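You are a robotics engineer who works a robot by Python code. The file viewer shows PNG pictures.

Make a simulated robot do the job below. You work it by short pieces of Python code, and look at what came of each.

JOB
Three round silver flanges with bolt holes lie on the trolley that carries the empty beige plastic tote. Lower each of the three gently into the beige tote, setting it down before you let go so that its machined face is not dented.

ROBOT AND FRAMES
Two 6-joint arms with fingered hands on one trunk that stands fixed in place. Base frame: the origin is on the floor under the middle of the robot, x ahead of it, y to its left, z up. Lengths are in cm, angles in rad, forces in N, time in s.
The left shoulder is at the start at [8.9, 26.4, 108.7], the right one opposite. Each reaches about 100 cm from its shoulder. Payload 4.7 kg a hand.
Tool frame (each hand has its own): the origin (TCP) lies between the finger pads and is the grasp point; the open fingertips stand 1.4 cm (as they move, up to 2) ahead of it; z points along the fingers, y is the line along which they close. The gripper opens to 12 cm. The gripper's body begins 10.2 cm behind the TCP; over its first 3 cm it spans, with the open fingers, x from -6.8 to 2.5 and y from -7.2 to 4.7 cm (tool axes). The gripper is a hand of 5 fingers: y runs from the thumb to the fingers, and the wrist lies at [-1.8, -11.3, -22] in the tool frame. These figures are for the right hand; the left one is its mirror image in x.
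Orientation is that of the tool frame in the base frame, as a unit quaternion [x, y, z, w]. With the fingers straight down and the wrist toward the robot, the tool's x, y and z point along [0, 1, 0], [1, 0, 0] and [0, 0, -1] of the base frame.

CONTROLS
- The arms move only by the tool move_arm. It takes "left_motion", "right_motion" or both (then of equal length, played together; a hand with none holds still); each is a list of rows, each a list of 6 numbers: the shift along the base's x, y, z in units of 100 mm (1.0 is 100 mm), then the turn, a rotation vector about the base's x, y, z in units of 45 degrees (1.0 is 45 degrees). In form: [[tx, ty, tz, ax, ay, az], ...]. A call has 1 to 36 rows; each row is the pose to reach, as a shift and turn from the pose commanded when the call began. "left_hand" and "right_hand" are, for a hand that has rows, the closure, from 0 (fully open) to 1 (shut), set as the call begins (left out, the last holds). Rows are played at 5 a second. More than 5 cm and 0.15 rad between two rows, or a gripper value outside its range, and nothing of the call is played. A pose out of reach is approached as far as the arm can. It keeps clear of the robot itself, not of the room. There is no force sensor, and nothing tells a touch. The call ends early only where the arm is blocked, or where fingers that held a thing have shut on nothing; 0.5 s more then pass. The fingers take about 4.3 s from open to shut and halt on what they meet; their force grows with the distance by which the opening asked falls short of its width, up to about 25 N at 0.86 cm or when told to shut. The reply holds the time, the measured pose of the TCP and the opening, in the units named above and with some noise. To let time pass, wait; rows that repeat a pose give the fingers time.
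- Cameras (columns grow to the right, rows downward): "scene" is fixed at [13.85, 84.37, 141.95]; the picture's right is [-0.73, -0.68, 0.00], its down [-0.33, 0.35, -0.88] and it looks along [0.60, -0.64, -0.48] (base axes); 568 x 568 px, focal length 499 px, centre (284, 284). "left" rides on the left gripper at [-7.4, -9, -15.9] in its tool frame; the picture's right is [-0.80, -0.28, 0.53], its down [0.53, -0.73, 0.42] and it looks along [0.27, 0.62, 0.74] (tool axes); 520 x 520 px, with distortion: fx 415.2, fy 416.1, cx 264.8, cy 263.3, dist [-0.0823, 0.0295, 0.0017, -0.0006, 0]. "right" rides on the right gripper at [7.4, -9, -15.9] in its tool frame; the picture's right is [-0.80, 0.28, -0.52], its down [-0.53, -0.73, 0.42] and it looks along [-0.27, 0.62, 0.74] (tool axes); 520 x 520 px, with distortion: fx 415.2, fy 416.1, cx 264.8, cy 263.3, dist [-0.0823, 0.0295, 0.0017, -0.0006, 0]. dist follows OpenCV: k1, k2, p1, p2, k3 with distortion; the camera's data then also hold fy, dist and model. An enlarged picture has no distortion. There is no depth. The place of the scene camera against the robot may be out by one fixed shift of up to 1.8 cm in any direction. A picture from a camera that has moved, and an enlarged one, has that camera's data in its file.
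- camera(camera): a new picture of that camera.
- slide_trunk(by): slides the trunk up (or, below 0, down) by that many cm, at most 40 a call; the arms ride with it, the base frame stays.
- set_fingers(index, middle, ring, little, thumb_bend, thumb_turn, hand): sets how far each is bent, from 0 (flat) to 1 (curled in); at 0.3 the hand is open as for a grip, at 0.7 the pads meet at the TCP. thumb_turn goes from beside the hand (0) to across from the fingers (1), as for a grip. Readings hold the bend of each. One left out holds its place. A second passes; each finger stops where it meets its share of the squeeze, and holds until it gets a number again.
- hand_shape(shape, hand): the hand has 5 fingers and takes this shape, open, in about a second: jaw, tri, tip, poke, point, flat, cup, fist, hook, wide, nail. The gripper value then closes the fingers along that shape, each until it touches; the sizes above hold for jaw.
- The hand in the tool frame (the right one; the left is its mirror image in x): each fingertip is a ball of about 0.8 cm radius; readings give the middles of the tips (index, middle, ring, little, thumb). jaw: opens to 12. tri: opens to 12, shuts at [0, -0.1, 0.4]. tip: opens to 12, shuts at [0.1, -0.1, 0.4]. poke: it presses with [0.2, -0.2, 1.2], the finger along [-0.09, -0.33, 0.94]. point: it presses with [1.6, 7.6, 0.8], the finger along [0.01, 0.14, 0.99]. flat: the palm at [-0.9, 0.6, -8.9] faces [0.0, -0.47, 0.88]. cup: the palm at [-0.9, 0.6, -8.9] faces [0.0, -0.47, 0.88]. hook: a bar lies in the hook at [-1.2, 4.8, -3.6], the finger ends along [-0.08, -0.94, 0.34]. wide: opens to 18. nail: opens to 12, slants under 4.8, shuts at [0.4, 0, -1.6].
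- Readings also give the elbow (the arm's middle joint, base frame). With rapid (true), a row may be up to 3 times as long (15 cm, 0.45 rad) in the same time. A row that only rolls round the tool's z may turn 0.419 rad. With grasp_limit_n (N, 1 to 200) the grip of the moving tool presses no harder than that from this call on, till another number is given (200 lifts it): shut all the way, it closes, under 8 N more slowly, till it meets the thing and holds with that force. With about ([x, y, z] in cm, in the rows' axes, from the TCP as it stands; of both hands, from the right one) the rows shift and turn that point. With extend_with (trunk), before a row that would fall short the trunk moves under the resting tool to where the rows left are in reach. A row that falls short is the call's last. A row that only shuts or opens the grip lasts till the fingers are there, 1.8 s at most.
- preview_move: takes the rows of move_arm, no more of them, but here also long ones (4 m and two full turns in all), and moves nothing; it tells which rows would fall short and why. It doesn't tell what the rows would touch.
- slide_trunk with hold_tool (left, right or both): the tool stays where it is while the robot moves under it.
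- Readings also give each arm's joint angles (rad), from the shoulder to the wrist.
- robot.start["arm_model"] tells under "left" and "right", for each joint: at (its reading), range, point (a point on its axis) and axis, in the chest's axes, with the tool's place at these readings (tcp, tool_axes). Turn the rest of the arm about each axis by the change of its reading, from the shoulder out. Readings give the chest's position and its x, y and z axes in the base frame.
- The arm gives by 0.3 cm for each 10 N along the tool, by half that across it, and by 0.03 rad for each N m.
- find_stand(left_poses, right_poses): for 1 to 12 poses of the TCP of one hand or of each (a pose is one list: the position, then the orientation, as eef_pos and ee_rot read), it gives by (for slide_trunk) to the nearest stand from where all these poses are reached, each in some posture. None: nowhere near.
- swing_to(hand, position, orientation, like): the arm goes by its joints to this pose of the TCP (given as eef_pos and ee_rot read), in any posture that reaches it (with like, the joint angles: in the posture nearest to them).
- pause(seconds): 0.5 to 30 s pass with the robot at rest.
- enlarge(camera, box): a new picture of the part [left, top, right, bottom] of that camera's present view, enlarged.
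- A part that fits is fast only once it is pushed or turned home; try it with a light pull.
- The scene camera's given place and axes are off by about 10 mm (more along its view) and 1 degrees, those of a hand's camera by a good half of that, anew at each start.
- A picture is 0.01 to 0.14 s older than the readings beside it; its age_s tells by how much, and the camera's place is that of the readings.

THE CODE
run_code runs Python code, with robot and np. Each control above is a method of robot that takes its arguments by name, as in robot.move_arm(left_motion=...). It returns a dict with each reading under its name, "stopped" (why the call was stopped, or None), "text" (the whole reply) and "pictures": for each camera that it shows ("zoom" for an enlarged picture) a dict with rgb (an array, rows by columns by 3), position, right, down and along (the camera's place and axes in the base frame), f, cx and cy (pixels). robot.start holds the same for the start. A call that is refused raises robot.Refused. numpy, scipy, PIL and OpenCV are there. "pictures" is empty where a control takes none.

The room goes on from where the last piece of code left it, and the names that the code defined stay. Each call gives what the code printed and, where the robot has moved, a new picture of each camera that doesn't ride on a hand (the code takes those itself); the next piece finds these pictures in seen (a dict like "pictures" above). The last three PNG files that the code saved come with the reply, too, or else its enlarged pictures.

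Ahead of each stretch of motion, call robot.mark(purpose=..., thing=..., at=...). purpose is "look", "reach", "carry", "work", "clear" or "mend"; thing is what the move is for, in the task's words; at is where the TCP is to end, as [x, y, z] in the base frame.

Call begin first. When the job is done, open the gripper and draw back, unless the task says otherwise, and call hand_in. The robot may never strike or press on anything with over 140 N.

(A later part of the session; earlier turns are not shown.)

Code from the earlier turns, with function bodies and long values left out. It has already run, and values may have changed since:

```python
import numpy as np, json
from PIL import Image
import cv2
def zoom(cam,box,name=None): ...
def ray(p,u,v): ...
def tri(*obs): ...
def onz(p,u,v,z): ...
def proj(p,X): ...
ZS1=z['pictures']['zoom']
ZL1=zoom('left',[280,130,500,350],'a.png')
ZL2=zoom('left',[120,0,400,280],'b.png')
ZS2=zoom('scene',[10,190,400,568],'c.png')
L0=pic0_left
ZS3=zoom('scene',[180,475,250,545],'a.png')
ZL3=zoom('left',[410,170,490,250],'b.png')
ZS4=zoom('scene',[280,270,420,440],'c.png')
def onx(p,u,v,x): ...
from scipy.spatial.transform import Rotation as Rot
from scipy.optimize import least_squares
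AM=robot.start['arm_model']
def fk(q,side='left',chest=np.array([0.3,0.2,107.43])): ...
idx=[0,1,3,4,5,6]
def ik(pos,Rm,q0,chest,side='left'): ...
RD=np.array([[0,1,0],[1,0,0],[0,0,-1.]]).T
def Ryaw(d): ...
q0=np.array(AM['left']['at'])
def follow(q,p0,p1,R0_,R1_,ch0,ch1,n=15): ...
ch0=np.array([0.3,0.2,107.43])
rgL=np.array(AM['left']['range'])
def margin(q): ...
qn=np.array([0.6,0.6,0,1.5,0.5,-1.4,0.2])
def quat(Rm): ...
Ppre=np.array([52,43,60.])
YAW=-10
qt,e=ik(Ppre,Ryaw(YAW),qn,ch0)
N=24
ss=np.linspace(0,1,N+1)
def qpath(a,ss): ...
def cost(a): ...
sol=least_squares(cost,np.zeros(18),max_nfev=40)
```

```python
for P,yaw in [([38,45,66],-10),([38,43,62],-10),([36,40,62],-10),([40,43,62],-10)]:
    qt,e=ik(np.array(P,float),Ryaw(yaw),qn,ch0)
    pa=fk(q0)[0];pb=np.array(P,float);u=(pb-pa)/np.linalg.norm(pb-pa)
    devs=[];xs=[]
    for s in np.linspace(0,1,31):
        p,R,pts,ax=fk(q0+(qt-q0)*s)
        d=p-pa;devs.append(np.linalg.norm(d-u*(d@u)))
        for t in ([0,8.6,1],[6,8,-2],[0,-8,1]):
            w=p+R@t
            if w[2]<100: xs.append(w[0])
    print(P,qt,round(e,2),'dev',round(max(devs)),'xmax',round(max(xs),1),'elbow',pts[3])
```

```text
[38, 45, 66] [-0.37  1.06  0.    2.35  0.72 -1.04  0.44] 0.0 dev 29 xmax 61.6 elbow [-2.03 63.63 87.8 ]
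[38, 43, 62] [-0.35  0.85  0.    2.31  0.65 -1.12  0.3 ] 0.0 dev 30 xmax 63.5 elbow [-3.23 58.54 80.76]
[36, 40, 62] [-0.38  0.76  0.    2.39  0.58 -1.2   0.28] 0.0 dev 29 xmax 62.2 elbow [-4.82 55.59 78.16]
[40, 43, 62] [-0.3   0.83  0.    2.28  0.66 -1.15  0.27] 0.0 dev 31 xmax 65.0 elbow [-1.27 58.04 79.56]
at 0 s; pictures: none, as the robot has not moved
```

```python
robot.mark(purpose='reach',thing='left flange',at=[73,43,51])
r=robot.hand_shape(shape='tri',hand='left')
print(r['left_fingertips'],r['left_bend'])
qt,e=ik(np.array([38,45,66.]),Ryaw(-10),qn,ch0)
try:
    r=robot.swing_to(hand='left',position=[38,45,66],orientation=list(quat(Ryaw(-10))),like=list(qt))
    print(r['text'])
    L1=robot.camera(camera='left')['pictures']['left'];Image.fromarray(L1['rgb']).save('a.png')
except robot.Refused as ex:
    print('refused',ex)
```

```text
[[-1.04, 6.79, 0.44], [0.97, 6.84, 0.52], [2.99, -0.78, -6.25], [4.42, -1.02, -6.56], [-0.04, -6.94, 0.12]] [0.31, 0.3, 0.93, 0.92, 0.31, 0.97]
time_s: 15.7
left_eef_pos: [37.93, 45.05, 65.85]
left_ee_rot: [0.765, 0.644, -0.001, 0.002]
left_width: 11.83
left_shape: tri
left_bend: [0.31, 0.3, 0.95, 0.96, 0.31, 0.97]
left_fingertips: [[-1.04, 6.79, 0.44], [0.97, 6.84, 0.52], [3.02, -0.92, -6.63], [4.39, -0.97, -7.32], [-0.04, -6.94, 0.12]]
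left_joint angles: [-0.379, 1.058, 0.0, 2.354, 0.705, -1.035, 0.45]
left_elbow: [-2.48, 63.8, 88.16]
right_eef_pos: [70.85, 5.08, 133.82]
right_ee_rot: [0.707, 0.707, -0.002, 0.0]
right_width: 11.97
right_shape: jaw
right_bend: [0.3, 0.3, 0.3, 0.3, 0.3, 0.97]
right_fingertips: [[0.71, 6.86, 0.3], [-1.3, 6.87, 0.44], [-3.33, 6.94, -0.05], [-5.14, 6.7, -2.19], [-0.05, -6.9, 0.37]]
right_joint angles: [2.072, 0.099, 0.0, 0.675, 0.223, -2.025, 0.485]
right_elbow: [44.0, -10.94, 130.48]
trunk travel left (down, up): [-55.4, 38.6]
chest position: [0.29, 0.24, 107.76]
chest axes: [[1.0, 0.0, -0.0031], [0.0, 1.0, -0.0025], [0.0031, 0.0025, 1.0]]
at 16 s; pictures: scene, a.png
```

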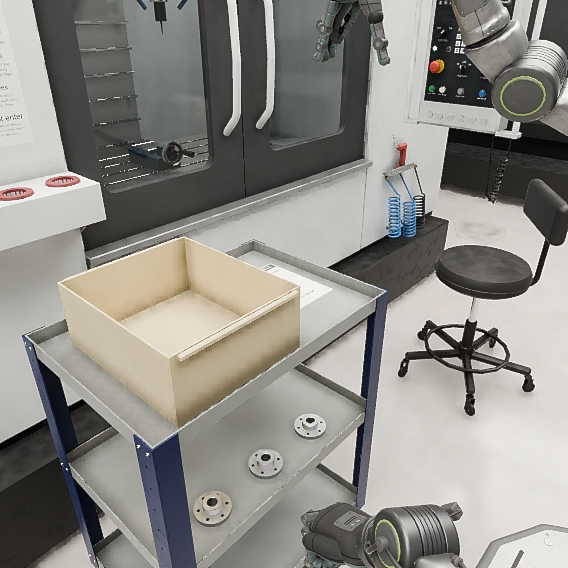

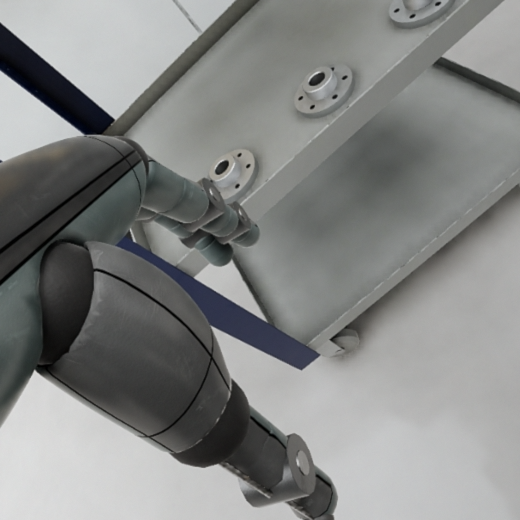

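```python
r1=r
ZL4=zoom('left',[190,0,460,270],'a.png')
ZS5=zoom('scene',[290,468,480,568],'b.png')
ZL5=zoom('left',[90,90,380,380],'c.png')
for q in (ZL4,ZS5,ZL5): print({k:v for k,v in q.items() if k!='rgb'},q['rgb'].shape)
p,R,pts,ax=fk(r['left_joint angles'],'left',np.array(r['chest position']))
print(p,pts[5],ax[5],proj(ZS5,pts[5]),proj(ZS5,pts[5]+[0,0,5]),proj(ZS5,pts[5]+5*ax[5]))
for X in ([73.2,43.12,50.75],[73.07,27.07,51.02],[73.16,10.96,50.96]): print(proj(ZL4,X))
```

```text
{'position': array([28.01, 39.29, 81.9 ]), 'right': array([-0.41, -0.75, -0.52]), 'down': array([-0.63,  0.65, -0.43]), 'along': array([ 0.66,  0.15, -0.74]), 'f': 764.6, 'cx': 142.7, 'cy': 507.5, 'age_s': 0.092} (520, 520, 3)
{'position': array([ 13.85,  84.37, 141.95]), 'right': array([-0.73, -0.68,  0.  ]), 'down': array([-0.33,  0.35, -0.88]), 'along': array([ 0.6 , -0.64, -0.48]), 'f': 1491.3, 'cx': -17.9, 'cy': -281.0, 'age_s': 0.083} (568, 568, 3)
{'position': array([28.01, 39.29, 81.9 ]), 'right': array([-0.41, -0.75, -0.52]), 'down': array([-0.63,  0.65, -0.43]), 'along': array([ 0.66,  0.15, -0.74]), 'f': 726.1, 'cx': 313.9, 'cy': 312.1, 'age_s': 0.092} (520, 520, 3)
[37.9  45.   66.33] [26.9  48.64 88.31] [-0.49 -0.83 -0.27] [372.97 516.48] [390.32 431.  ] [479.12 505.07]
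[ 67.49 326.16]
[243.4  158.77]
[439.01 -24.05]
at 16 s; pictures: a.png, b.png, c.png
```

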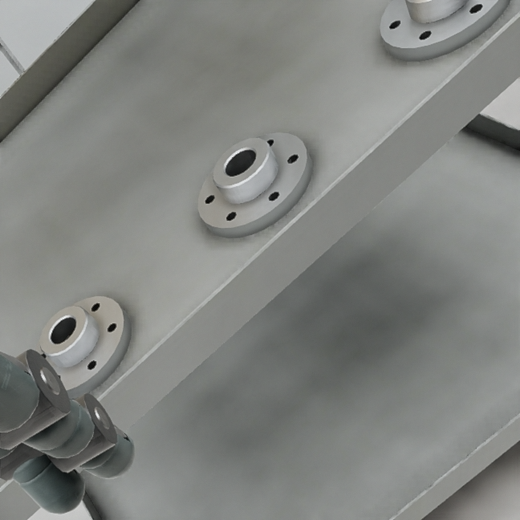

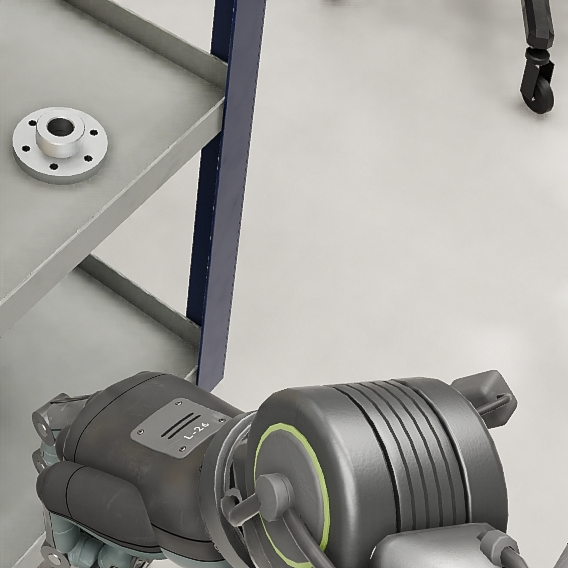

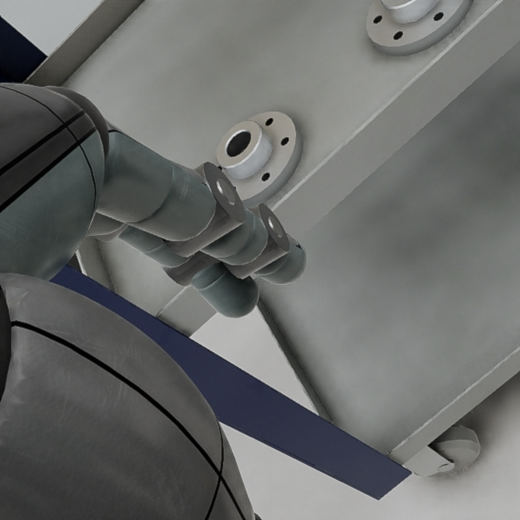

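```python
print('f1',tri((ZL4,63.5,330),(ZL1,96.5,353.5)))
print('f2',tri((ZL4,240.5,162.5),(ZL1,232.5,270)))
def plane(p,a,b):
    o,d1=ray(p,*a);_,d2=ray(p,*b);n=np.cross(d1,d2);n/=np.linalg.norm(n);return n,n@o
def line_at_y(pl1,pl2,y):
    return np.linalg.solve(np.array([pl1[0],pl2[0],[0,1,0]]),[pl1[1],pl2[1],y])
a=plane(ZL1,(33,474),(519,186));b=plane(ZL4,(103,397),(519,14))
print('rim top',[line_at_y(a,b,y) for y in (11,27,43)])
a=plane(ZL1,(46,486),(519,210));b=plane(ZL4,(127,432),(519,79))
print('rim bottom',[line_at_y(a,b,y) for y in (11,27,43)])
Rt=Rot.from_quat(r1['left_ee_rot']).as_matrix();pt=np.array(r1['left_eef_pos'])
im=ZL5['rgb'].copy()
for t in r1['left_fingertips']:
    X=pt+Rt@np.array(t);uv=proj(ZL5,X);rad=0.8*ZL5['f']/((X-ZL5['position'])@ZL5['along'])
    print(uv,rad);cv2.circle(im,tuple(int(round(k)) for k in uv),int(rad),(255,0,0),1)
Image.fromarray(im).save('a.png')
```

```text
f1 (array([73.68, 43.39, 50.36]), [0.17, 0.17])
f2 (array([73.4 , 27.17, 50.67]), [0.1, 0.1])
rim top [array([64.57, 11.  , 51.47]), array([64.75, 27.  , 51.15]), array([64.93, 43.  , 50.83])]
rim bottom [array([64.56, 11.  , 47.81]), array([64.76, 27.  , 47.51]), array([64.95, 43.  , 47.2 ])]
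[287.58 281.94] 24.713463619392304
[240.46 314.83] 24.075687794879183
[ 31.62 502.4 ] 39.846727002853754
[-44.94 528.55] 40.336282899938666
[411.56 770.3 ] 38.70826597548884
at 16 s; pictures: a.png
```

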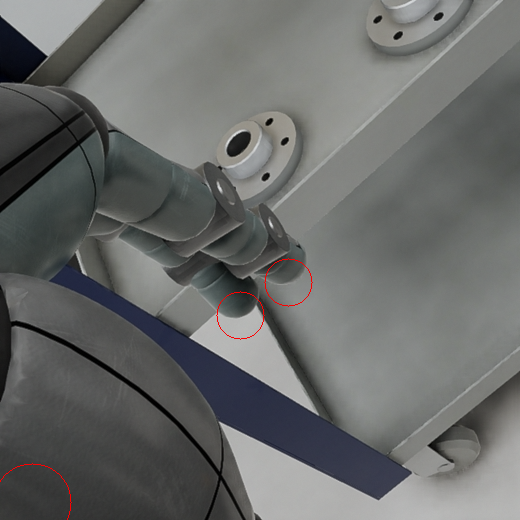

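```python
ZS6=zoom('scene',[210,220,400,410],'a.png')
ZS7=zoom('scene',[10,270,210,470],'b.png')
ZR1=zoom('right',[0,150,300,450],'c.png')
R1=robot.camera(camera='right')['pictures']['right']
```

```text
at 16 s; pictures: a.png, b.png, c.png
```

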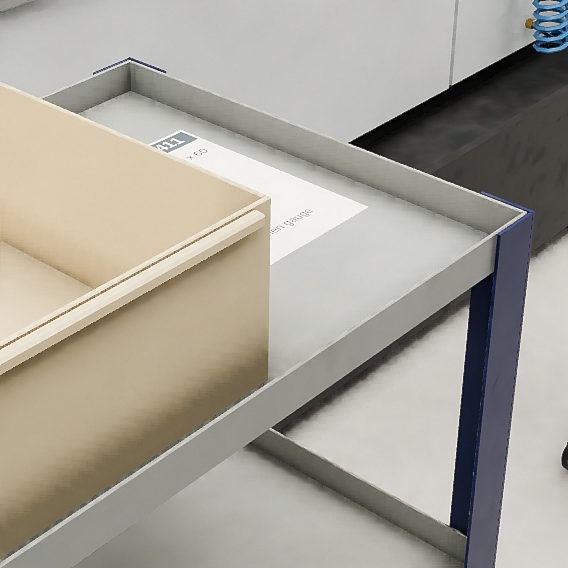

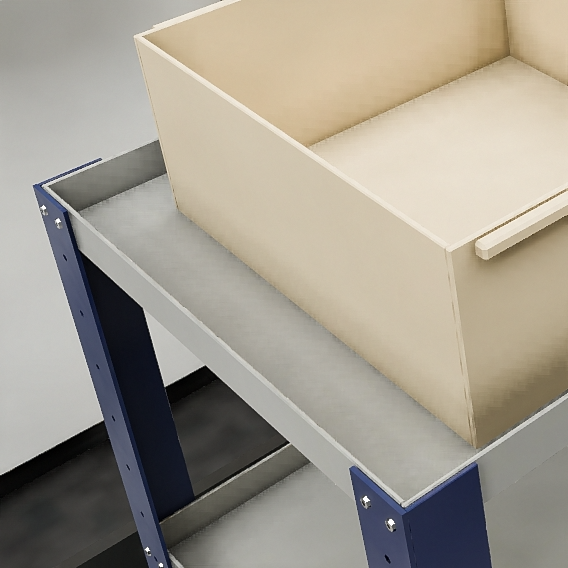

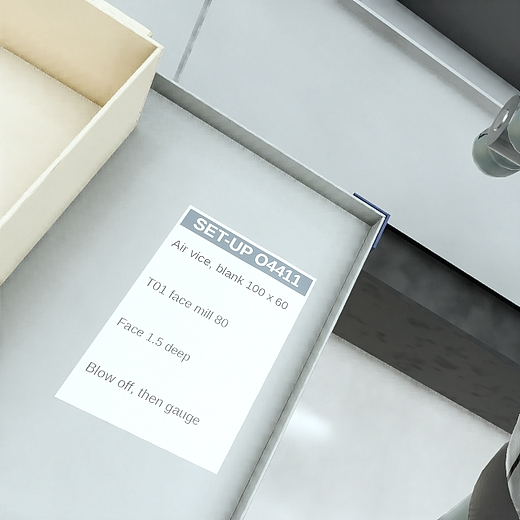

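```python
def corr(p,c):
    B=np.stack([p['right'],p['down'],p['along']],1)
    q=dict(p);q['position']=p['position']+B@c[:3];B2=B@Rot.from_rotvec(c[3:]).as_matrix()
    q['right'],q['down'],q['along']=B2[:,0],B2[:,1],B2[:,2];return q
G0=dict(x0=64,y0=-3,a=0,W=62,D=42,z1=16,z2=51.2,z3=86,h=3.6,tx=67.5,ty=22.5,ta=0,TW=30,TD=35,tz=96,tf=83,zt=83,
        f1x=73.4,f1y=43,f2x=73.4,f2y=27,f3x=73.4,f3y=11,fz=50.5,p1x=76,p1y=0,p2x=76,p2y=14,p3x=97,p3y=14,p4x=97,p4y=0)
def T(g,u,v,z): c,s=np.cos(g['a']),np.sin(g['a']);return np.array([g['x0']+c*u-s*v,g['y0']+s*u+c*v,z])
def TT(g,u,v,z): c,s=np.cos(g['ta']),np.sin(g['ta']);return np.array([g['tx']+c*u-s*v,g['ty']+s*u+c*v,z])
PT=dict(f1=lambda g:[g['f1x'],g['f1y'],g['fz']],f2=lambda g:[g['f2x'],g['f2y'],g['fz']],f3=lambda g:[g['f3x'],g['f3y'],g['fz']],
 tNR=lambda g:TT(g,0,0,g['tz']),tNL=lambda g:TT(g,0,g['TW'],g['tz']),tFR=lambda g:TT(g,g['TD'],0,g['tz']),tFL=lambda g:TT(g,g['TD'],g['TW'],g['tz']),
 tfFR=lambda g:TT(g,g['TD']-.4,.4,g['tf']),tfFL=lambda g:TT(g,g['TD']-.4,g['TW']-.4,g['tf']),
 tbFL=lambda g:TT(g,g['TD'],g['TW'],g['zt']),tbNL=lambda g:TT(g,0,g['TW'],g['zt']),tbFR=lambda g:TT(g,g['TD'],0,g['zt']),
 NR=lambda g:T(g,0,0,g['z3']),NL=lambda g:T(g,0,g['W'],g['z3']),FR=lambda g:T(g,g['D'],0,g['z3']),FL=lambda g:T(g,g['D'],g['W'],g['z3']),
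 p1=lambda g:[g['p1x'],g['p1y'],g['zt']],p2=lambda g:[g['p2x'],g['p2y'],g['zt']],p3=lambda g:[g['p3x'],g['p3y'],g['zt']],p4=lambda g:[g['p4x'],g['p4y'],g['zt']])
LN=dict(midtop=lambda g:(T(g,0,10,g['z2']),T(g,0,50,g['z2'])),midbot=lambda g:(T(g,0,10,g['z2']-g['h']),T(g,0,50,g['z2']-g['h'])),
 toptop=lambda g:(T(g,0,10,g['z3']),T(g,0,50,g['z3'])),topbot=lambda g:(T(g,0,10,g['z3']-g['h']),T(g,0,50,g['z3']-g['h'])),
 lowtop=lambda g:(T(g,0,10,g['z1']),T(g,0,50,g['z1'])))
OBS=[('f1','S',ZS1,126,370),('f1','S',ZS3,261,218),('f1','L',ZL1,96.5,353.5),('f1','L',ZL4,63.5,330),
('f2','S',ZS1,286,237),('f2','L',ZL1,232.5,270),('f2','L',ZL4,240.5,162.5),
('f3','S',ZS1,419,127),('f3','L',ZL1,382,177.5),('f3','L',ZL3,221,222),
('tFL','S',ZS7,134,37),('tFL','L',ZL2,47,213),('tFR','S',ZS2,254,85),('tFR','L',ZL2,252,32),('tFR','R',ZR1,164,47),
('tNR','S',ZS6,270,197),('tNR','L',ZL2,376,198),('tNL','S',ZS7,449,250),
('tfFR','S',ZS7,510,56),('tfFR','L',ZL2,314,137),('tfFL','L',ZL2,128,286),
('tbFL','S',ZS7,177,209),('tbNL','S',ZS7,476,449),('tbFR','R',ZR1,136,127),
('NR','S',ZS6,529,212),('NL','S',ZS7,404,506),('FR','S',ZS6,130,60),('FR','R',ZR1,386,216),('FL','S',ZS7,41,186),
('p1','S',ZS6,368,207),('p1','R',ZR1,217,473),('p1','L',L0,458.5,46),('p2','R',ZR1,54,396),('p2','L',ZL2,479,193),('p3','R',ZR1,190,205),('p3','L',ZL2,394,100),
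('p4','R',ZR1,317,278),('p4','S',ZS6,181,130),('p4','L',L0,397,3)]
LOBS=[('midtop','L',ZL1,33,474),('midtop','L',ZL1,519,186),('midtop','L',ZL4,103,397),('midtop','L',ZL4,519,14),('midtop','S',ZS4,333,470),('midtop','S',ZS1,80,557),
('midbot','L',ZL1,46,486),('midbot','L',ZL1,519,210),('midbot','L',ZL4,127,432),('midbot','L',ZL4,519,79),('midbot','S',ZS4,331,505),
('toptop','L',ZL1,0,214),('toptop','L',ZL1,309,0),('toptop','S',ZS4,370,95),('toptop','S',ZS4,0,343),
('topbot','L',ZL1,0,255),('topbot','L',ZL1,380,0),('topbot','S',ZS4,368,137),('topbot','S',ZS4,0,393),
('lowtop','L',L0,350,364),('lowtop','L',ZL5,389,457)]
def BA():
    keys=list(G0)
    def un(x): return dict(zip(keys,x[18:])),dict(S=x[0:6],L=x[6:12],R=x[12:18])
    def res(x):
        g,C=un(x);r=[]
        for n,c,p,u,v in OBS:
            r+=list((proj(corr(p,C[c]),PT[n](g))-[u,v])/p['f']/0.0015)
        for n,c,p,u,v in LOBS:
            o,d=ray(corr(p,C[c]),u,v);A,B=LN[n](g);nn=np.cross(A-o,B-o);r.append(d@nn/np.linalg.norm(nn)/0.0015)
        for c,s in (('S',1),('L',.55),('R',.55)): r+=list(C[c][:3]/(0.9*s))+list(C[c][3:]/(0.014*s))
        return np.array(r)
    s=least_squares(res,np.r_[np.zeros(18),[G0[k] for k in keys]],loss='soft_l1',f_scale=1.5,x_scale='jac')
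    g,C=un(s.x);sd=np.sqrt(np.diag(np.linalg.pinv(s.jac.T@s.jac)))
    print(' '.join('%s=%.2f(%.2f)'%(k,g[k],e) for k,e in zip(keys,sd[18:])))
    for c in C: print(c,C[c][:3],np.degrees(C[c][3:]))
    print('rms',np.sqrt(np.mean(s.fun**2)),'max',np.abs(s.fun).max(),np.abs(s.fun).argmax())
    return g,C
g,C=BA()
for t in r1['left_fingertips'][:2]: print(proj(corr(ZL5,C['L']),pt+Rt@np.array(t)))
```

```text
x0=63.97(0.51) y0=-3.54(0.54) a=0.00(0.01) W=63.50(0.34) D=43.14(0.29) z1=17.57(0.71) z2=52.00(0.54) z3=85.64(0.52) h=3.57(0.09) tx=66.84(0.43) ty=23.47(0.44) ta=0.00(0.01) TW=29.92(0.15) TD=34.99(0.25) tz=96.64(0.48) tf=83.02(0.51) zt=82.71(0.50) f1x=72.27(0.51) f1y=44.35(0.42) f2x=72.32(0.52) f2y=28.34(0.45) f3x=72.33(0.50) f3y=12.30(0.48) fz=51.61(0.53) p1x=76.24(0.47) p1y=-0.04(0.50) p2x=76.20(0.46) p2y=14.85(0.47) p3x=97.38(0.53) p3y=14.78(0.52) p4x=97.44(0.54) p4y=-0.09(0.56)
S [-0.88  0.72 -0.63] [0.12 0.36 0.26]
L [-0.35  0.15 -0.61] [-0.53 -0.42  0.01]
R [0.18 0.08 0.92] [ 0.08  0.01 -0.18]
rms 0.6235420348023742 max 3.9119525303263614 97
[304.27 271.37]
[258.06 303.57]
at 16 s; pictures: none, as the robot has not moved
```

```python
from scipy.interpolate import BSpline
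cur=np.array([38,45,66,-10.])   # commanded x,y,z,yaw
def curve(ctrl,n=400):
    ctrl=np.array(ctrl,float);k=min(3,len(ctrl)-1)
    t=np.r_[[0]*k,np.linspace(0,1,len(ctrl)-k+1),[1]*k]
    return BSpline(t,ctrl,k)(np.linspace(0,1,n))
def plan(ctrl,vmax=4.0,acc=0.8,v0=0.6,v1=0.4,start=None):
    P=curve([cur if start is None else start]+list(ctrl))
    d=np.diff(P,axis=0);ds=np.sqrt((d[:,:3]**2).sum(1)+(d[:,3]*0.55)**2);s=np.r_[0,np.cumsum(ds)]
    v=np.minimum(vmax,np.minimum(np.sqrt(v0**2+2*acc*s),np.sqrt(v1**2+2*acc*np.maximum(0,s[-1]-s))))
    t=np.r_[0,np.cumsum(ds/(0.5*(v[1:]+v[:-1])))];n=int(np.ceil(t[-1]))
    tt=np.linspace(0,t[-1],n+1)[1:]
    return np.stack([np.interp(tt,t,P[:,i]) for i in range(4)],1)
def rows(W): return [[float(x) for x in list((w[:3]-cur[:3])/10)+[0,0,(w[3]-cur[3])/45]] for w in W]
def go(W,**kw):
    global cur,r
    r=robot.move_arm(left_motion=rows(W),**kw)
    cur=np.array(W[-1],float)
    print('rows',len(W),'stopped',r['stopped'],'cmd',cur,'pos',r['left_eef_pos'],r['left_ee_rot'],'w',r['left_width'],'t',r['time_s'])
    print(' tips',[r['left_fingertips'][i] for i in (0,1,4)],'bend',r['left_bend'],'chest',r['chest position'])
    return r
def snap(name=None):
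    p=robot.camera(camera='left')['pictures']['left']
    if name: Image.fromarray(p['rgb']).save(name)
    return p
def overlay(p,r,name,c=None):
    Rt=Rot.from_quat(r['left_ee_rot']).as_matrix();pt=np.array(r['left_eef_pos']);im=p['rgb'].copy()
    q=p if c is None else corr(p,c)
    for i in (0,1,4):
        X=pt+Rt@np.array(r['left_fingertips'][i]);uv=proj(q,X);rad=0.8*q['f']/((X-q['position'])@q['along'])
        print('tip',i,X,uv,round(rad,1));cv2.circle(im,tuple(int(round(k)) for k in uv),int(rad),(255,0,0),1)
    Image.fromarray(im).save(name)
robot.mark(purpose='reach',thing='left flange',at=[72.5,44,52])
go(plan([[55,44.5,58,8],[67,44,56.5,15]]),left_hand=0.42)
r2=r;L2=snap('a.png')
ZL6=zoom('left',[190,220,440,470]);overlay(ZL6,r,'b.png')
```

```text
rows 13 stopped None cmd [67.  44.  56.5 15. ] pos [67.06, 44.08, 56.55] [0.609, 0.793, -0.002, -0.001] w 7.0 t 18.9
 tips [[-1.05, 4.27, 0.5], [0.96, 4.33, 0.46], [0.08, -4.51, 0.33]] bend [0.47, 0.47, 0.95, 0.96, 0.47, 0.99] chest [0.51, 0.2, 107.92]
tip 0 [71.45 44.17 56.03] [143.75 111.29] 30.5
tip 1 [70.99 46.12 56.07] [ 82.34 148.27] 29.8
tip 4 [62.68 42.99 56.24] [213.49 467.71] 40.1
at 19 s; pictures: scene, a.png, b.png
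```

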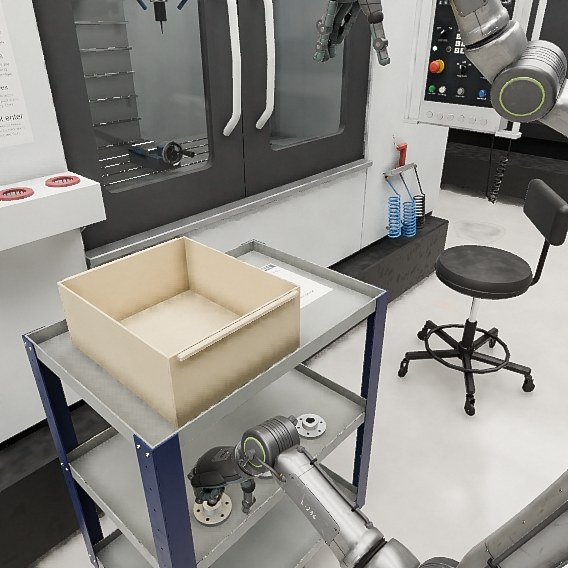

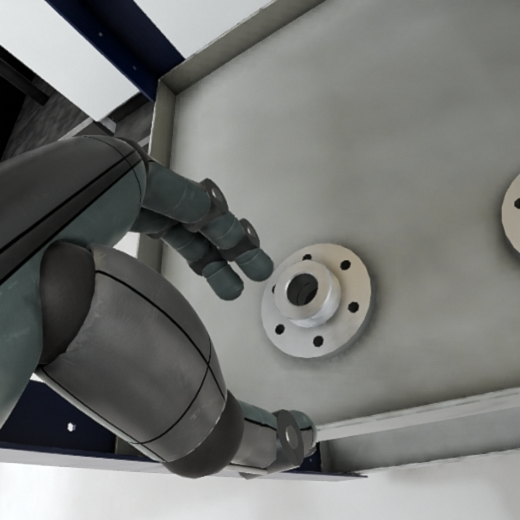

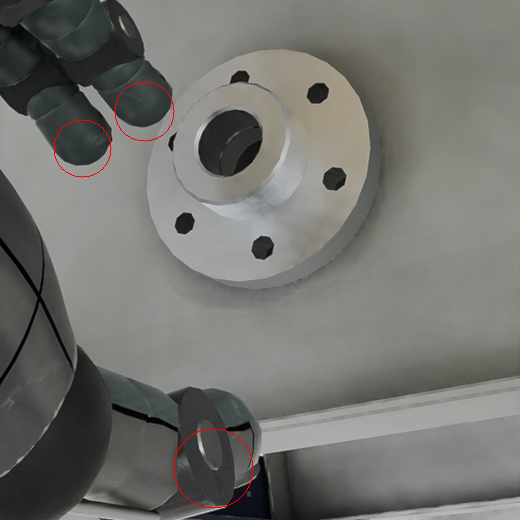

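```python
ZS8=zoom('scene',[175,440,275,540]);overlay(ZS8,r,'a.png',C['S'])
ZS9=zoom('scene',[150,370,340,560],'b.png')
OBS+=[('f1','L',ZL6,229.5,142.5)]
LOBS+=[('midtop','L',ZL6,261,430),('midtop','L',ZL6,519,388),('midbot','L',ZL6,262,453),('midbot','L',ZL6,519,418)]
g,C=BA()
overlay(ZL6,r,'c.png',C['L'])
```

```text
tip 0 [71.45 44.17 56.03] [221.38 278.95] 22.2
tip 1 [70.99 46.12 56.07] [187.44 319.79] 22.6
tip 4 [62.68 42.99 56.24] [413.92 398.43] 23.3
x0=63.76(0.42) y0=-3.43(0.47) a=0.00(0.00) W=63.26(0.29) D=42.92(0.24) z1=17.88(0.59) z2=52.23(0.48) z3=85.85(0.47) h=3.58(0.08) tx=66.74(0.32) ty=23.38(0.37) ta=0.00(0.00) TW=29.83(0.13) TD=34.79(0.20) tz=96.68(0.47) tf=83.08(0.49) zt=82.80(0.49) f1x=72.05(0.26) f1y=44.20(0.32) f2x=72.12(0.33) f2y=28.27(0.38) f3x=72.15(0.38) f3y=12.26(0.40) fz=51.74(0.48) p1x=76.08(0.38) p1y=-0.02(0.43) p2x=76.02(0.35) p2y=14.81(0.40) p3x=97.09(0.39) p3y=14.78(0.43) p4x=97.17(0.43) p4y=-0.03(0.47)
S [-0.71  0.59 -0.46] [0.07 0.36 0.2 ]
L [-0.26 -0.08 -0.64] [-0.71 -0.41 -0.02]
R [0.15 0.16 1.04] [ 0.03 -0.09 -0.26]
rms 0.6626374994849119 max 3.5482577973121585 99
tip 0 [71.45 44.17 56.03] [159.62 103.36] 29.7
tip 1 [70.99 46.12 56.07] [ 99.72 139.19] 29.0
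tip 4 [62.68 42.99 56.24] [229.34 445.83] 38.5
at 19 s; pictures: a.png, b.png, c.png
```

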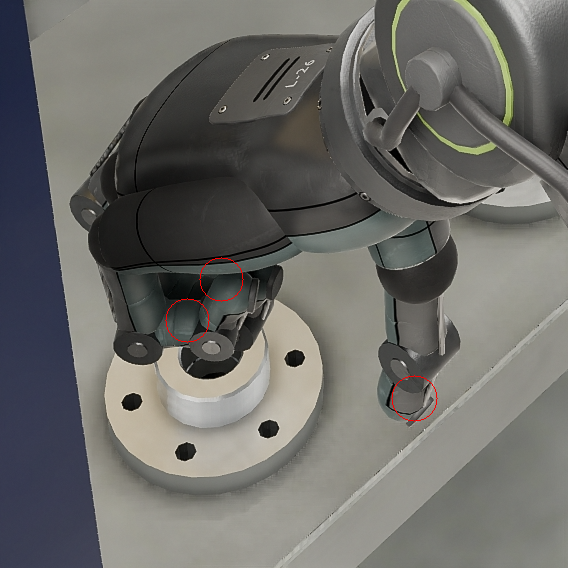

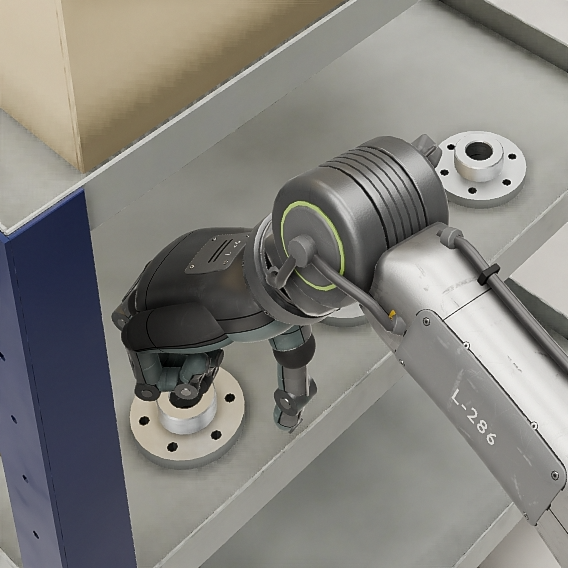

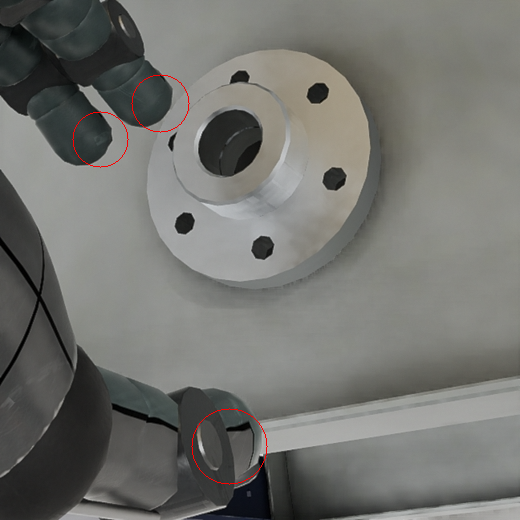

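```python
def tipw(r,i): return np.array(r['left_eef_pos'])+Rot.from_quat(r['left_ee_rot']).as_matrix()@np.array(r['left_fingertips'][i])
KOBS=[(tipw(r2,0),'L',ZL6,143,97,.2),(tipw(r2,1),'L',ZL6,81,136,.2),(tipw(r2,4),'L',ZL6,222,440,.35),(tipw(r2,4),'S',ZS8,405,397,.25),
      (tipw(r1,0),'L',ZL5,282,260,.4),(tipw(r1,1),'L',ZL5,233,291,.4)]
def BA():
    keys=list(G0)
    def un(x): return dict(zip(keys,x[18:])),dict(S=x[0:6],L=x[6:12],R=x[12:18])
    def res(x):
        g,C=un(x);r=[]
        for n,c,p,u,v in OBS:
            r+=list((proj(corr(p,C[c]),PT[n](g))-[u,v])/p['f']/0.0015)
        for n,c,p,u,v in LOBS:
            o,d=ray(corr(p,C[c]),u,v);A,B=LN[n](g);nn=np.cross(A-o,B-o);r.append(d@nn/np.linalg.norm(nn)/0.0015)
        for X,c,p,u,v,sg in KOBS:
            r+=list((proj(corr(p,C[c]),X)-[u,v])/p['f']*((X-p['position'])@p['along'])/sg)
        for c,s in (('S',1),('L',.55),('R',.55)): r+=list(C[c][:3]/(0.9*s))+list(C[c][3:]/(0.014*s))
        return np.array(r)
    s=least_squares(res,np.r_[np.zeros(18),[G0[k] for k in keys]],loss='soft_l1',f_scale=1.5,x_scale='jac')
    g,C=un(s.x);sd=np.sqrt(np.diag(np.linalg.pinv(s.jac.T@s.jac)))
    print(' '.join('%s=%.2f(%.2f)'%(k,g[k],e) for k,e in zip(keys,sd[18:])))
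    for c in C: print(c,C[c][:3],np.degrees(C[c][3:]))
    print('rms',np.sqrt(np.mean(s.fun**2)),'max',np.abs(s.fun).max(),np.abs(s.fun).argmax())
    return g,C
g,C=BA()
q=corr(ZL6,C['L']);c=onz(q,229.5,142.5,g['fz']);print(c)
for dz in (1.4,1.6,1.8):
    H=np.array([onz(q,u,v,g['fz']-dz) for u,v in [(318,93),(184.5,223.5),(263,247),(335,179)]]);print(dz,(H[0]+H[1])/2,np.linalg.norm(H[:,:2]-c[:2],axis=1))
for dz in (2.5,2.7,2.9): print(dz,[np.linalg.norm(onz(q,u,v,g['fz']-dz)[:2]-c[:2]).round(2) for u,v in [(344,249),(300,279),(375,195)]])
print([np.linalg.norm(onz(q,u,v,g['fz']-1.6)[:2]-c[:2]).round(2) for u,v in [(147,185),(370,145),(280,49),(240,281)]])
```

```text
x0=63.71(0.28) y0=-3.67(0.26) a=0.00(0.00) W=63.35(0.26) D=42.98(0.22) z1=17.30(0.36) z2=51.72(0.23) z3=85.37(0.24) h=3.58(0.08) tx=66.71(0.23) ty=23.17(0.18) ta=0.00(0.00) TW=29.87(0.12) TD=34.85(0.18) tz=96.20(0.24) tf=82.59(0.26) zt=82.30(0.25) f1x=72.04(0.15) f1y=44.03(0.14) f2x=72.11(0.23) f2y=28.06(0.17) f3x=72.13(0.26) f3y=12.03(0.20) fz=51.21(0.22) p1x=76.07(0.29) p1y=-0.27(0.24) p2x=76.01(0.26) p2y=14.59(0.21) p3x=97.11(0.30) p3y=14.55(0.25) p4x=97.18(0.33) p4y=-0.28(0.28)
S [-0.58  0.96 -0.23] [0.08 0.37 0.21]
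L [ 0.16  0.09 -0.41] [-0.68 -0.41 -0.02]
R [0.12 0.34 1.38] [-0.08 -0.1  -0.29]
rms 0.6744847944241742 max 3.722070863456116 99
[72.04 44.02 51.21]
1.4 [72.   43.99 49.81] [3.05 3.03 3.04 3.09]
1.6 [72.11 44.08 49.61] [3.05 3.08 2.97 2.99]
1.8 [72.21 44.16 49.41] [3.06 3.13 2.89 2.89]
2.5 [np.float64(4.0), np.float64(3.97), np.float64(3.97)]
2.7 [np.float64(3.91), np.float64(3.89), np.float64(3.88)]
2.9 [np.float64(3.81), np.float64(3.82), np.float64(3.8)]
[np.float64(4.06), np.float64(3.94), np.float64(4.07), np.float64(3.95)]
at 19 s; pictures: none, as the robot has not moved
```

```python
robot.mark(purpose='reach',thing='left flange',at=[72.0,44.0,50.95])
go(plan([[70.5,44,54.2,15],[72.0,43.97,53.3,15],[72.0,43.97,50.95,15]],vmax=1.6,acc=0.3,v0=0.5,v1=0.25))
r3=r
ZL7=zoom('left',[150,220,400,470]);overlay(ZL7,r,'a.png',C['L'])
ZS10=zoom('scene',[160,440,260,540],'b.png')
print(proj(corr(ZL7,C['L']),PT['f1'](g)))
```

```text
rows 9 stopped None cmd [72.   43.97 50.95 15.  ] pos [72.08, 43.91, 50.91] [0.609, 0.793, -0.002, -0.001] w 7.0 t 21.0
 tips [[-1.05, 4.27, 0.5], [0.96, 4.33, 0.46], [0.08, -4.51, 0.33]] bend [0.47, 0.47, 0.95, 0.96, 0.47, 0.99] chest [0.54, 0.19, 107.92]
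tip 0 [76.47 44.   50.39] [235.26 103.09] 29.9
tip 1 [76.01 45.95 50.43] [175.2  139.34] 29.2
tip 4 [67.7  42.82 50.6 ] [302.72 448.63] 38.9
[226.38 252.98]
at 21 s; pictures: scene, a.png, b.png
```

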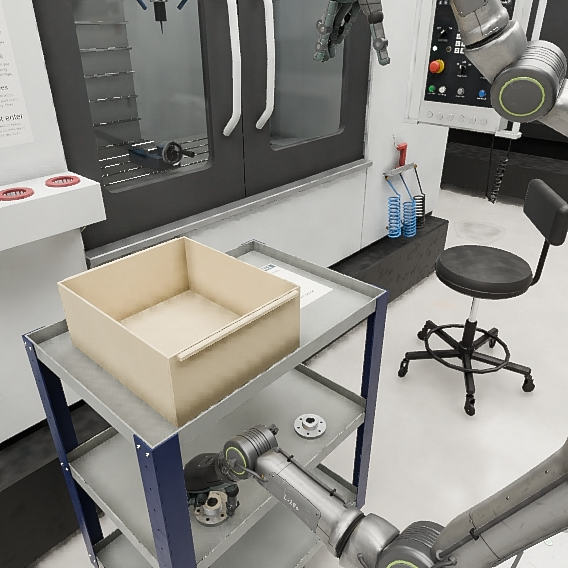

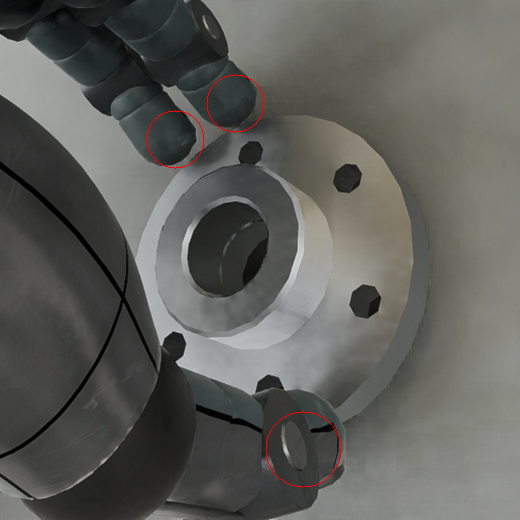

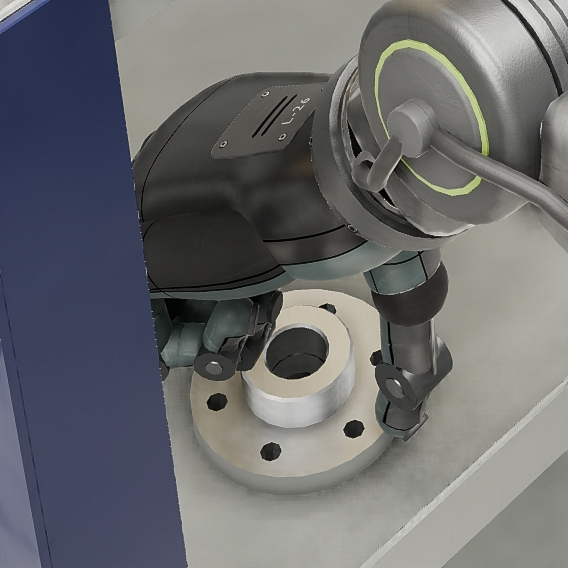

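```python
go([cur+[0,0,0.1,0]],left_hand=1.0)
r4=r
ZL8=zoom('left',[150,220,400,470]);overlay(ZL8,r,'a.png',C['L'])
ZS11=zoom('scene',[160,440,260,540],'b.png')
```

```text
rows 1 stopped None cmd [72.   43.97 51.05 15.  ] pos [72.09, 43.89, 50.94] [0.609, 0.793, -0.001, 0.0] w 5.59 t 21.9
 tips [[-0.92, 3.42, 0.48], [1.05, 3.91, 0.46], [0.02, -3.71, 0.35]] bend [0.53, 0.5, 0.95, 0.96, 0.5, 1.0] chest [0.53, 0.19, 107.92]
tip 0 [75.63 43.88 50.46] [239.8  129.71] 30.6
tip 1 [75.6  45.91 50.47] [176.21 153.  ] 29.5
tip 4 [68.5  42.95 50.6 ] [293.75 409.79] 37.8
at 22 s; pictures: scene, a.png, b.png
```

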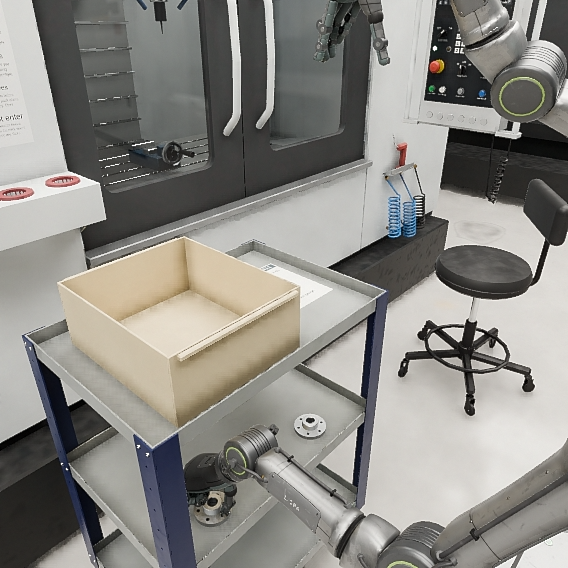

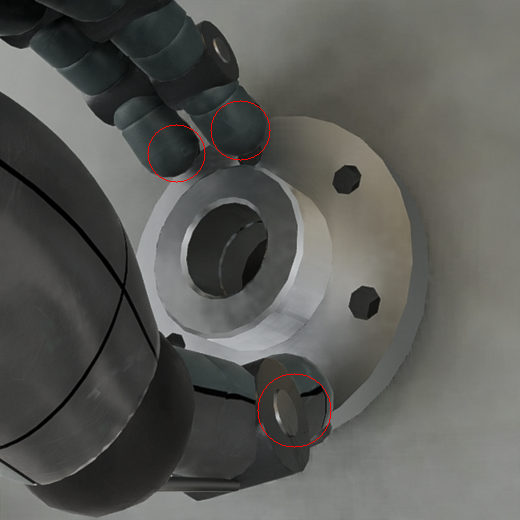

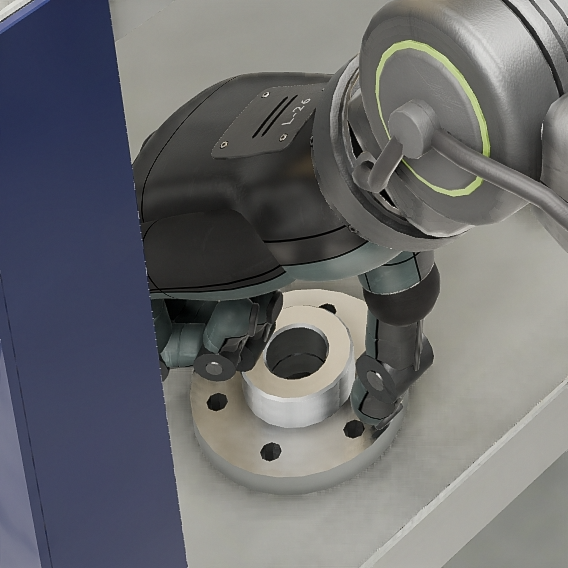

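```python
rr=robot.camera(camera='left');print({k:v for k,v in rr.items() if k!='pictures'})
ZL8=zoom('left',[150,220,400,470],'a.png')
ZS11=zoom('scene',[180,480,250,540],'b.png')
```

```text
{'stopped': None, 'text': 'taken', 'taken': ''}
at 22 s; pictures: a.png, b.png
```

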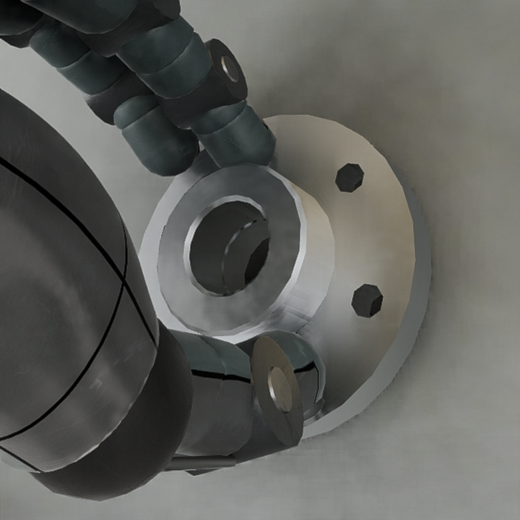

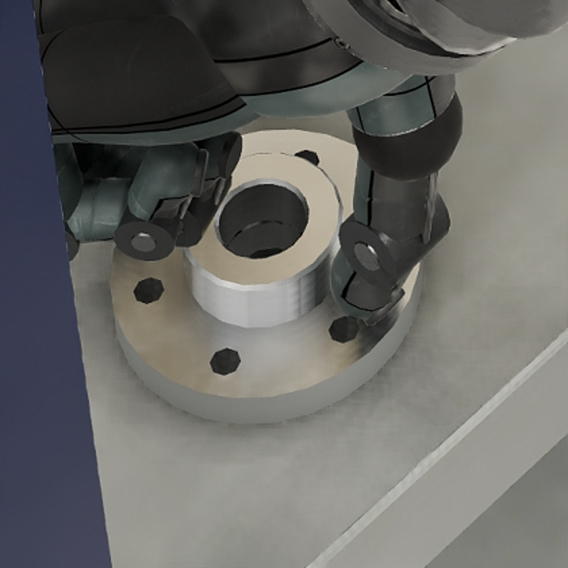

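```python
robot.mark(purpose='mend',thing='left flange',at=[72.0,44.0,51.3])
go([cur+[0,0,0.1,0],cur+[0,0,0.25,0]],left_hand=0.58)
go([cur.copy()],left_hand=1.0)
r4=r
ZL8=zoom('left',[150,220,400,470]);overlay(ZL8,r,'a.png',C['L'])
ZS11=zoom('scene',[180,480,250,540],'b.png')
```

```text
rows 2 stopped None cmd [72.   43.97 51.3  15.  ] pos [71.99, 43.87, 51.3] [0.609, 0.793, -0.001, 0.0] w 5.11 t 23.3
 tips [[-0.93, 3.32, 0.4], [0.98, 3.43, 0.44], [-0.05, -3.42, 0.43]] bend [0.53, 0.53, 0.95, 0.96, 0.53, 1.0] chest [0.53, 0.19, 107.92]
rows 1 stopped None cmd [72.   43.97 51.3  15.  ] pos [72.01, 43.88, 51.31] [0.609, 0.793, -0.001, 0.0] w 3.25 t 25.2
 tips [[-1.01, 2.39, 0.4], [0.98, 2.51, 0.5], [0.03, -2.66, 0.3]] bend [0.6, 0.59, 0.99, 1.0, 0.58, 1.0] chest [0.54, 0.19, 107.92]
tip 0 [74.58 43.52 50.91] [252.45 156.01] 31.6
tip 1 [74.18 45.47 50.8 ] [191.74 192.25] 30.6
tip 4 [69.43 43.22 51.01] [277.22 360.42] 36.5
at 25 s; pictures: scene, a.png, b.png
```

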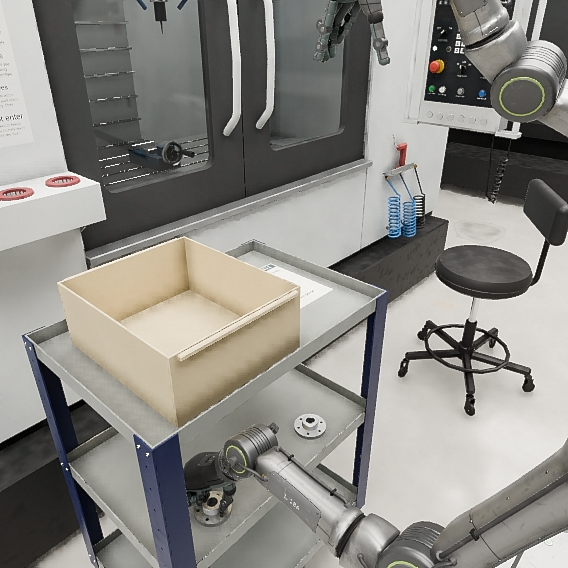

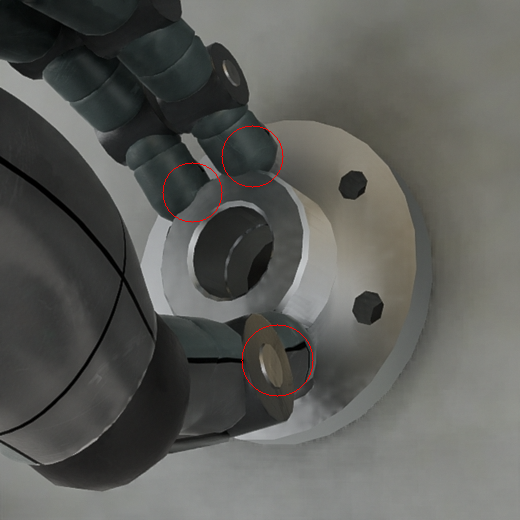

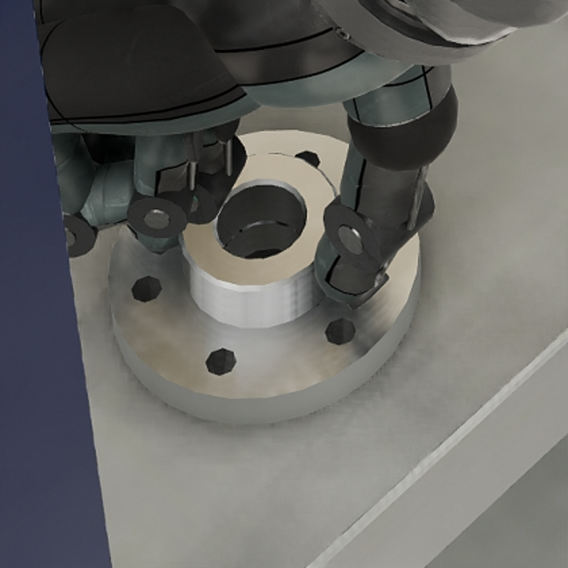

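```python
def shift(a,b,box=(300,160,440,420)):
    x0,y0,x1,y1=box;out=[]
    A=cv2.cvtColor(a['rgb'],cv2.COLOR_RGB2GRAY);B=cv2.cvtColor(b['rgb'],cv2.COLOR_RGB2GRAY)
    return A,B
def holes(p,guess,rad=24):
    G=cv2.GaussianBlur(cv2.cvtColor(p['rgb'],cv2.COLOR_RGB2GRAY),(3,3),0).astype(float);out=[]
    for u,v in guess:
        for _ in range(3):
            u0,v0=int(round(u))-rad,int(round(v))-rad;w=G[v0:v0+2*rad+1,u0:u0+2*rad+1]
            m=w<(np.percentile(w,5)+np.percentile(w,70))/2;ys,xs=np.nonzero(m);u,v=u0+xs.mean(),v0+ys.mean()
        out.append((u,v))
    return np.array(out)
ZA=zoom('left',[150,220,400,470]);h0=holes(ZA,[(353,185),(368,307)])
robot.mark(purpose='carry',thing='left flange',at=[90,38,85.2])
go([cur+[0,0,0.2,0],cur+[0,0,0.5,0],cur+[0,0,0.8,0]])
ZB=zoom('left',[150,220,400,470],'a.png');print(h0,holes(ZB,h0))
zoom('scene',[180,480,250,540],'b.png');
```

```text
rows 3 stopped None cmd [72.   43.97 52.1  15.  ] pos [71.95, 43.94, 52.08] [0.609, 0.793, -0.001, 0.0] w 3.21 t 26.5
 tips [[-0.98, 2.32, 0.31], [1.15, 2.51, 0.44], [-0.06, -2.52, 0.3]] bend [0.61, 0.59, 1.0, 1.0, 0.59, 1.0] chest [0.55, 0.2, 107.92]
[[352.35 184.79]
 [367.81 307.8 ]] [[349.65 190.4 ]
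 [361.55 316.13]]
at 27 s; pictures: scene, a.png, b.png
```

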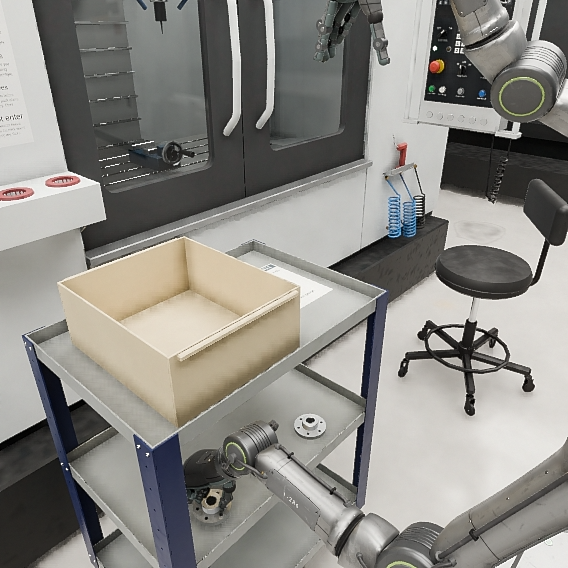

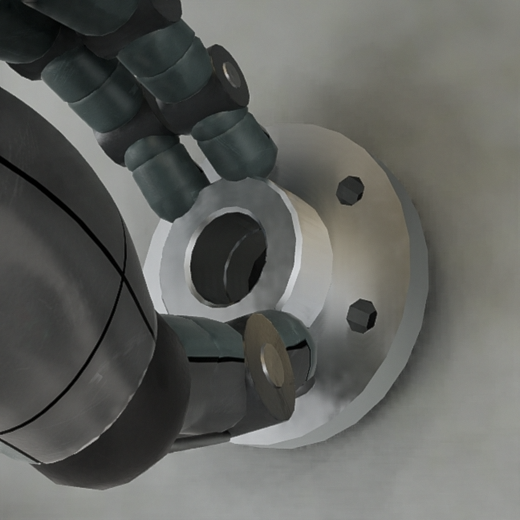

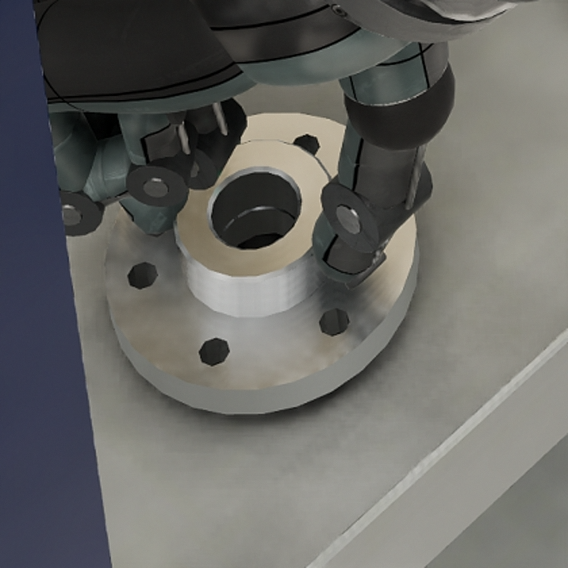

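```python
ZSb=zoom('scene',[180,480,250,540])
def fitflange(obs,c0,ph0=None):
    # obs: (pic corrected, kind, u, v) kind 'c' = bore centre on hub top, 'h' = bolt hole
    hs=[onz(p,u,v,c0[2]-1.5)-c0 for p,k,u,v in obs if k=='h'];an=np.array([np.arctan2(h[1],h[0]) for h in hs])
    ph=np.angle(np.exp(6j*an).mean())/6;ks=np.round((an-ph)/(np.pi/3))
    def res(x):
        Rm=Rot.from_rotvec([x[3],x[4],0]).as_matrix();o=[];j=0
        for p,k,u,v in obs:
            if k=='c': X=x[:3]
            else: a=x[5]+ks[j]*np.pi/3;j+=1;X=x[:3]+Rm@[3.03*np.cos(a),3.03*np.sin(a),-1.5]
            o+=list(proj(p,X)-[u,v])
        return o
    s=least_squares(res,np.r_[c0,0,0,ph]);return s.x[:3],np.degrees(s.x[3:]),np.abs(s.fun).max()
def ob(p,c,cen,hl,rad=22):
    q=corr(p,C[c]);return [(q,'c',*cen)]+[(q,'h',u,v) for u,v in holes(p,hl,rad)]
c0=np.array(PT['f1'](g))
print(fitflange(ob(ZA,'L',(233,251),[(353,185),(368,307)])+ob(ZS11,'S',(261,218),[(146,288),(220,361),(341,331)]),c0))
print(fitflange(ob(ZB,'L',(226,257),[(350,190),(361,316)])+ob(ZSb,'S',(254,207),[(142,274),(214,351),(333,321)]),c0+[0,0,.7]))
print([tipw(r,i) for i in (0,1,4)])
ZC=zoom('left',[150,220,400,470]);print(holes(ZC,h0))
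zoom('left',[200,260,330,420],'a.png');
```

```text
(array([72.09, 44.08, 51.21]), array([-1.06,  0.5 , -0.71]), np.float64(2.461278259675396))
(array([71.97, 44.3 , 51.99]), array([-3.35,  1.27, -2.13]), np.float64(3.6530414205942634))
[array([74.44, 43.59, 51.77]), array([74.08, 45.7 , 51.63]), array([69.53, 43.23, 51.78])]
[[349.65 190.4 ]
 [361.57 316.11]]
at 27 s; pictures: a.png
```

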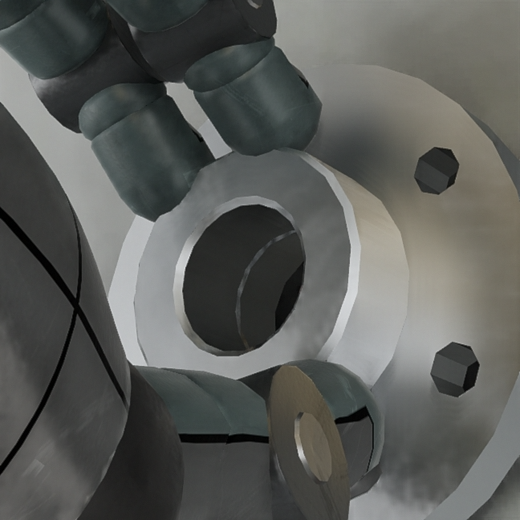

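```python
rp=robot.pause(seconds=2)
print(rp['left_width'],rp['left_fingertips'])
ZC=zoom('left',[150,220,400,470]);print(holes(ZC,h0))
zoom('left',[200,260,330,420],'a.png');
```

```text
3.15 [[-0.98, 2.32, 0.31], [1.15, 2.51, 0.44], [2.96, -0.55, -7.79], [4.34, -0.55, -8.43], [0.0, -2.67, 0.28]]
[[349.47 191.04]
 [360.19 317.37]]
at 29 s; pictures: scene, a.png
```

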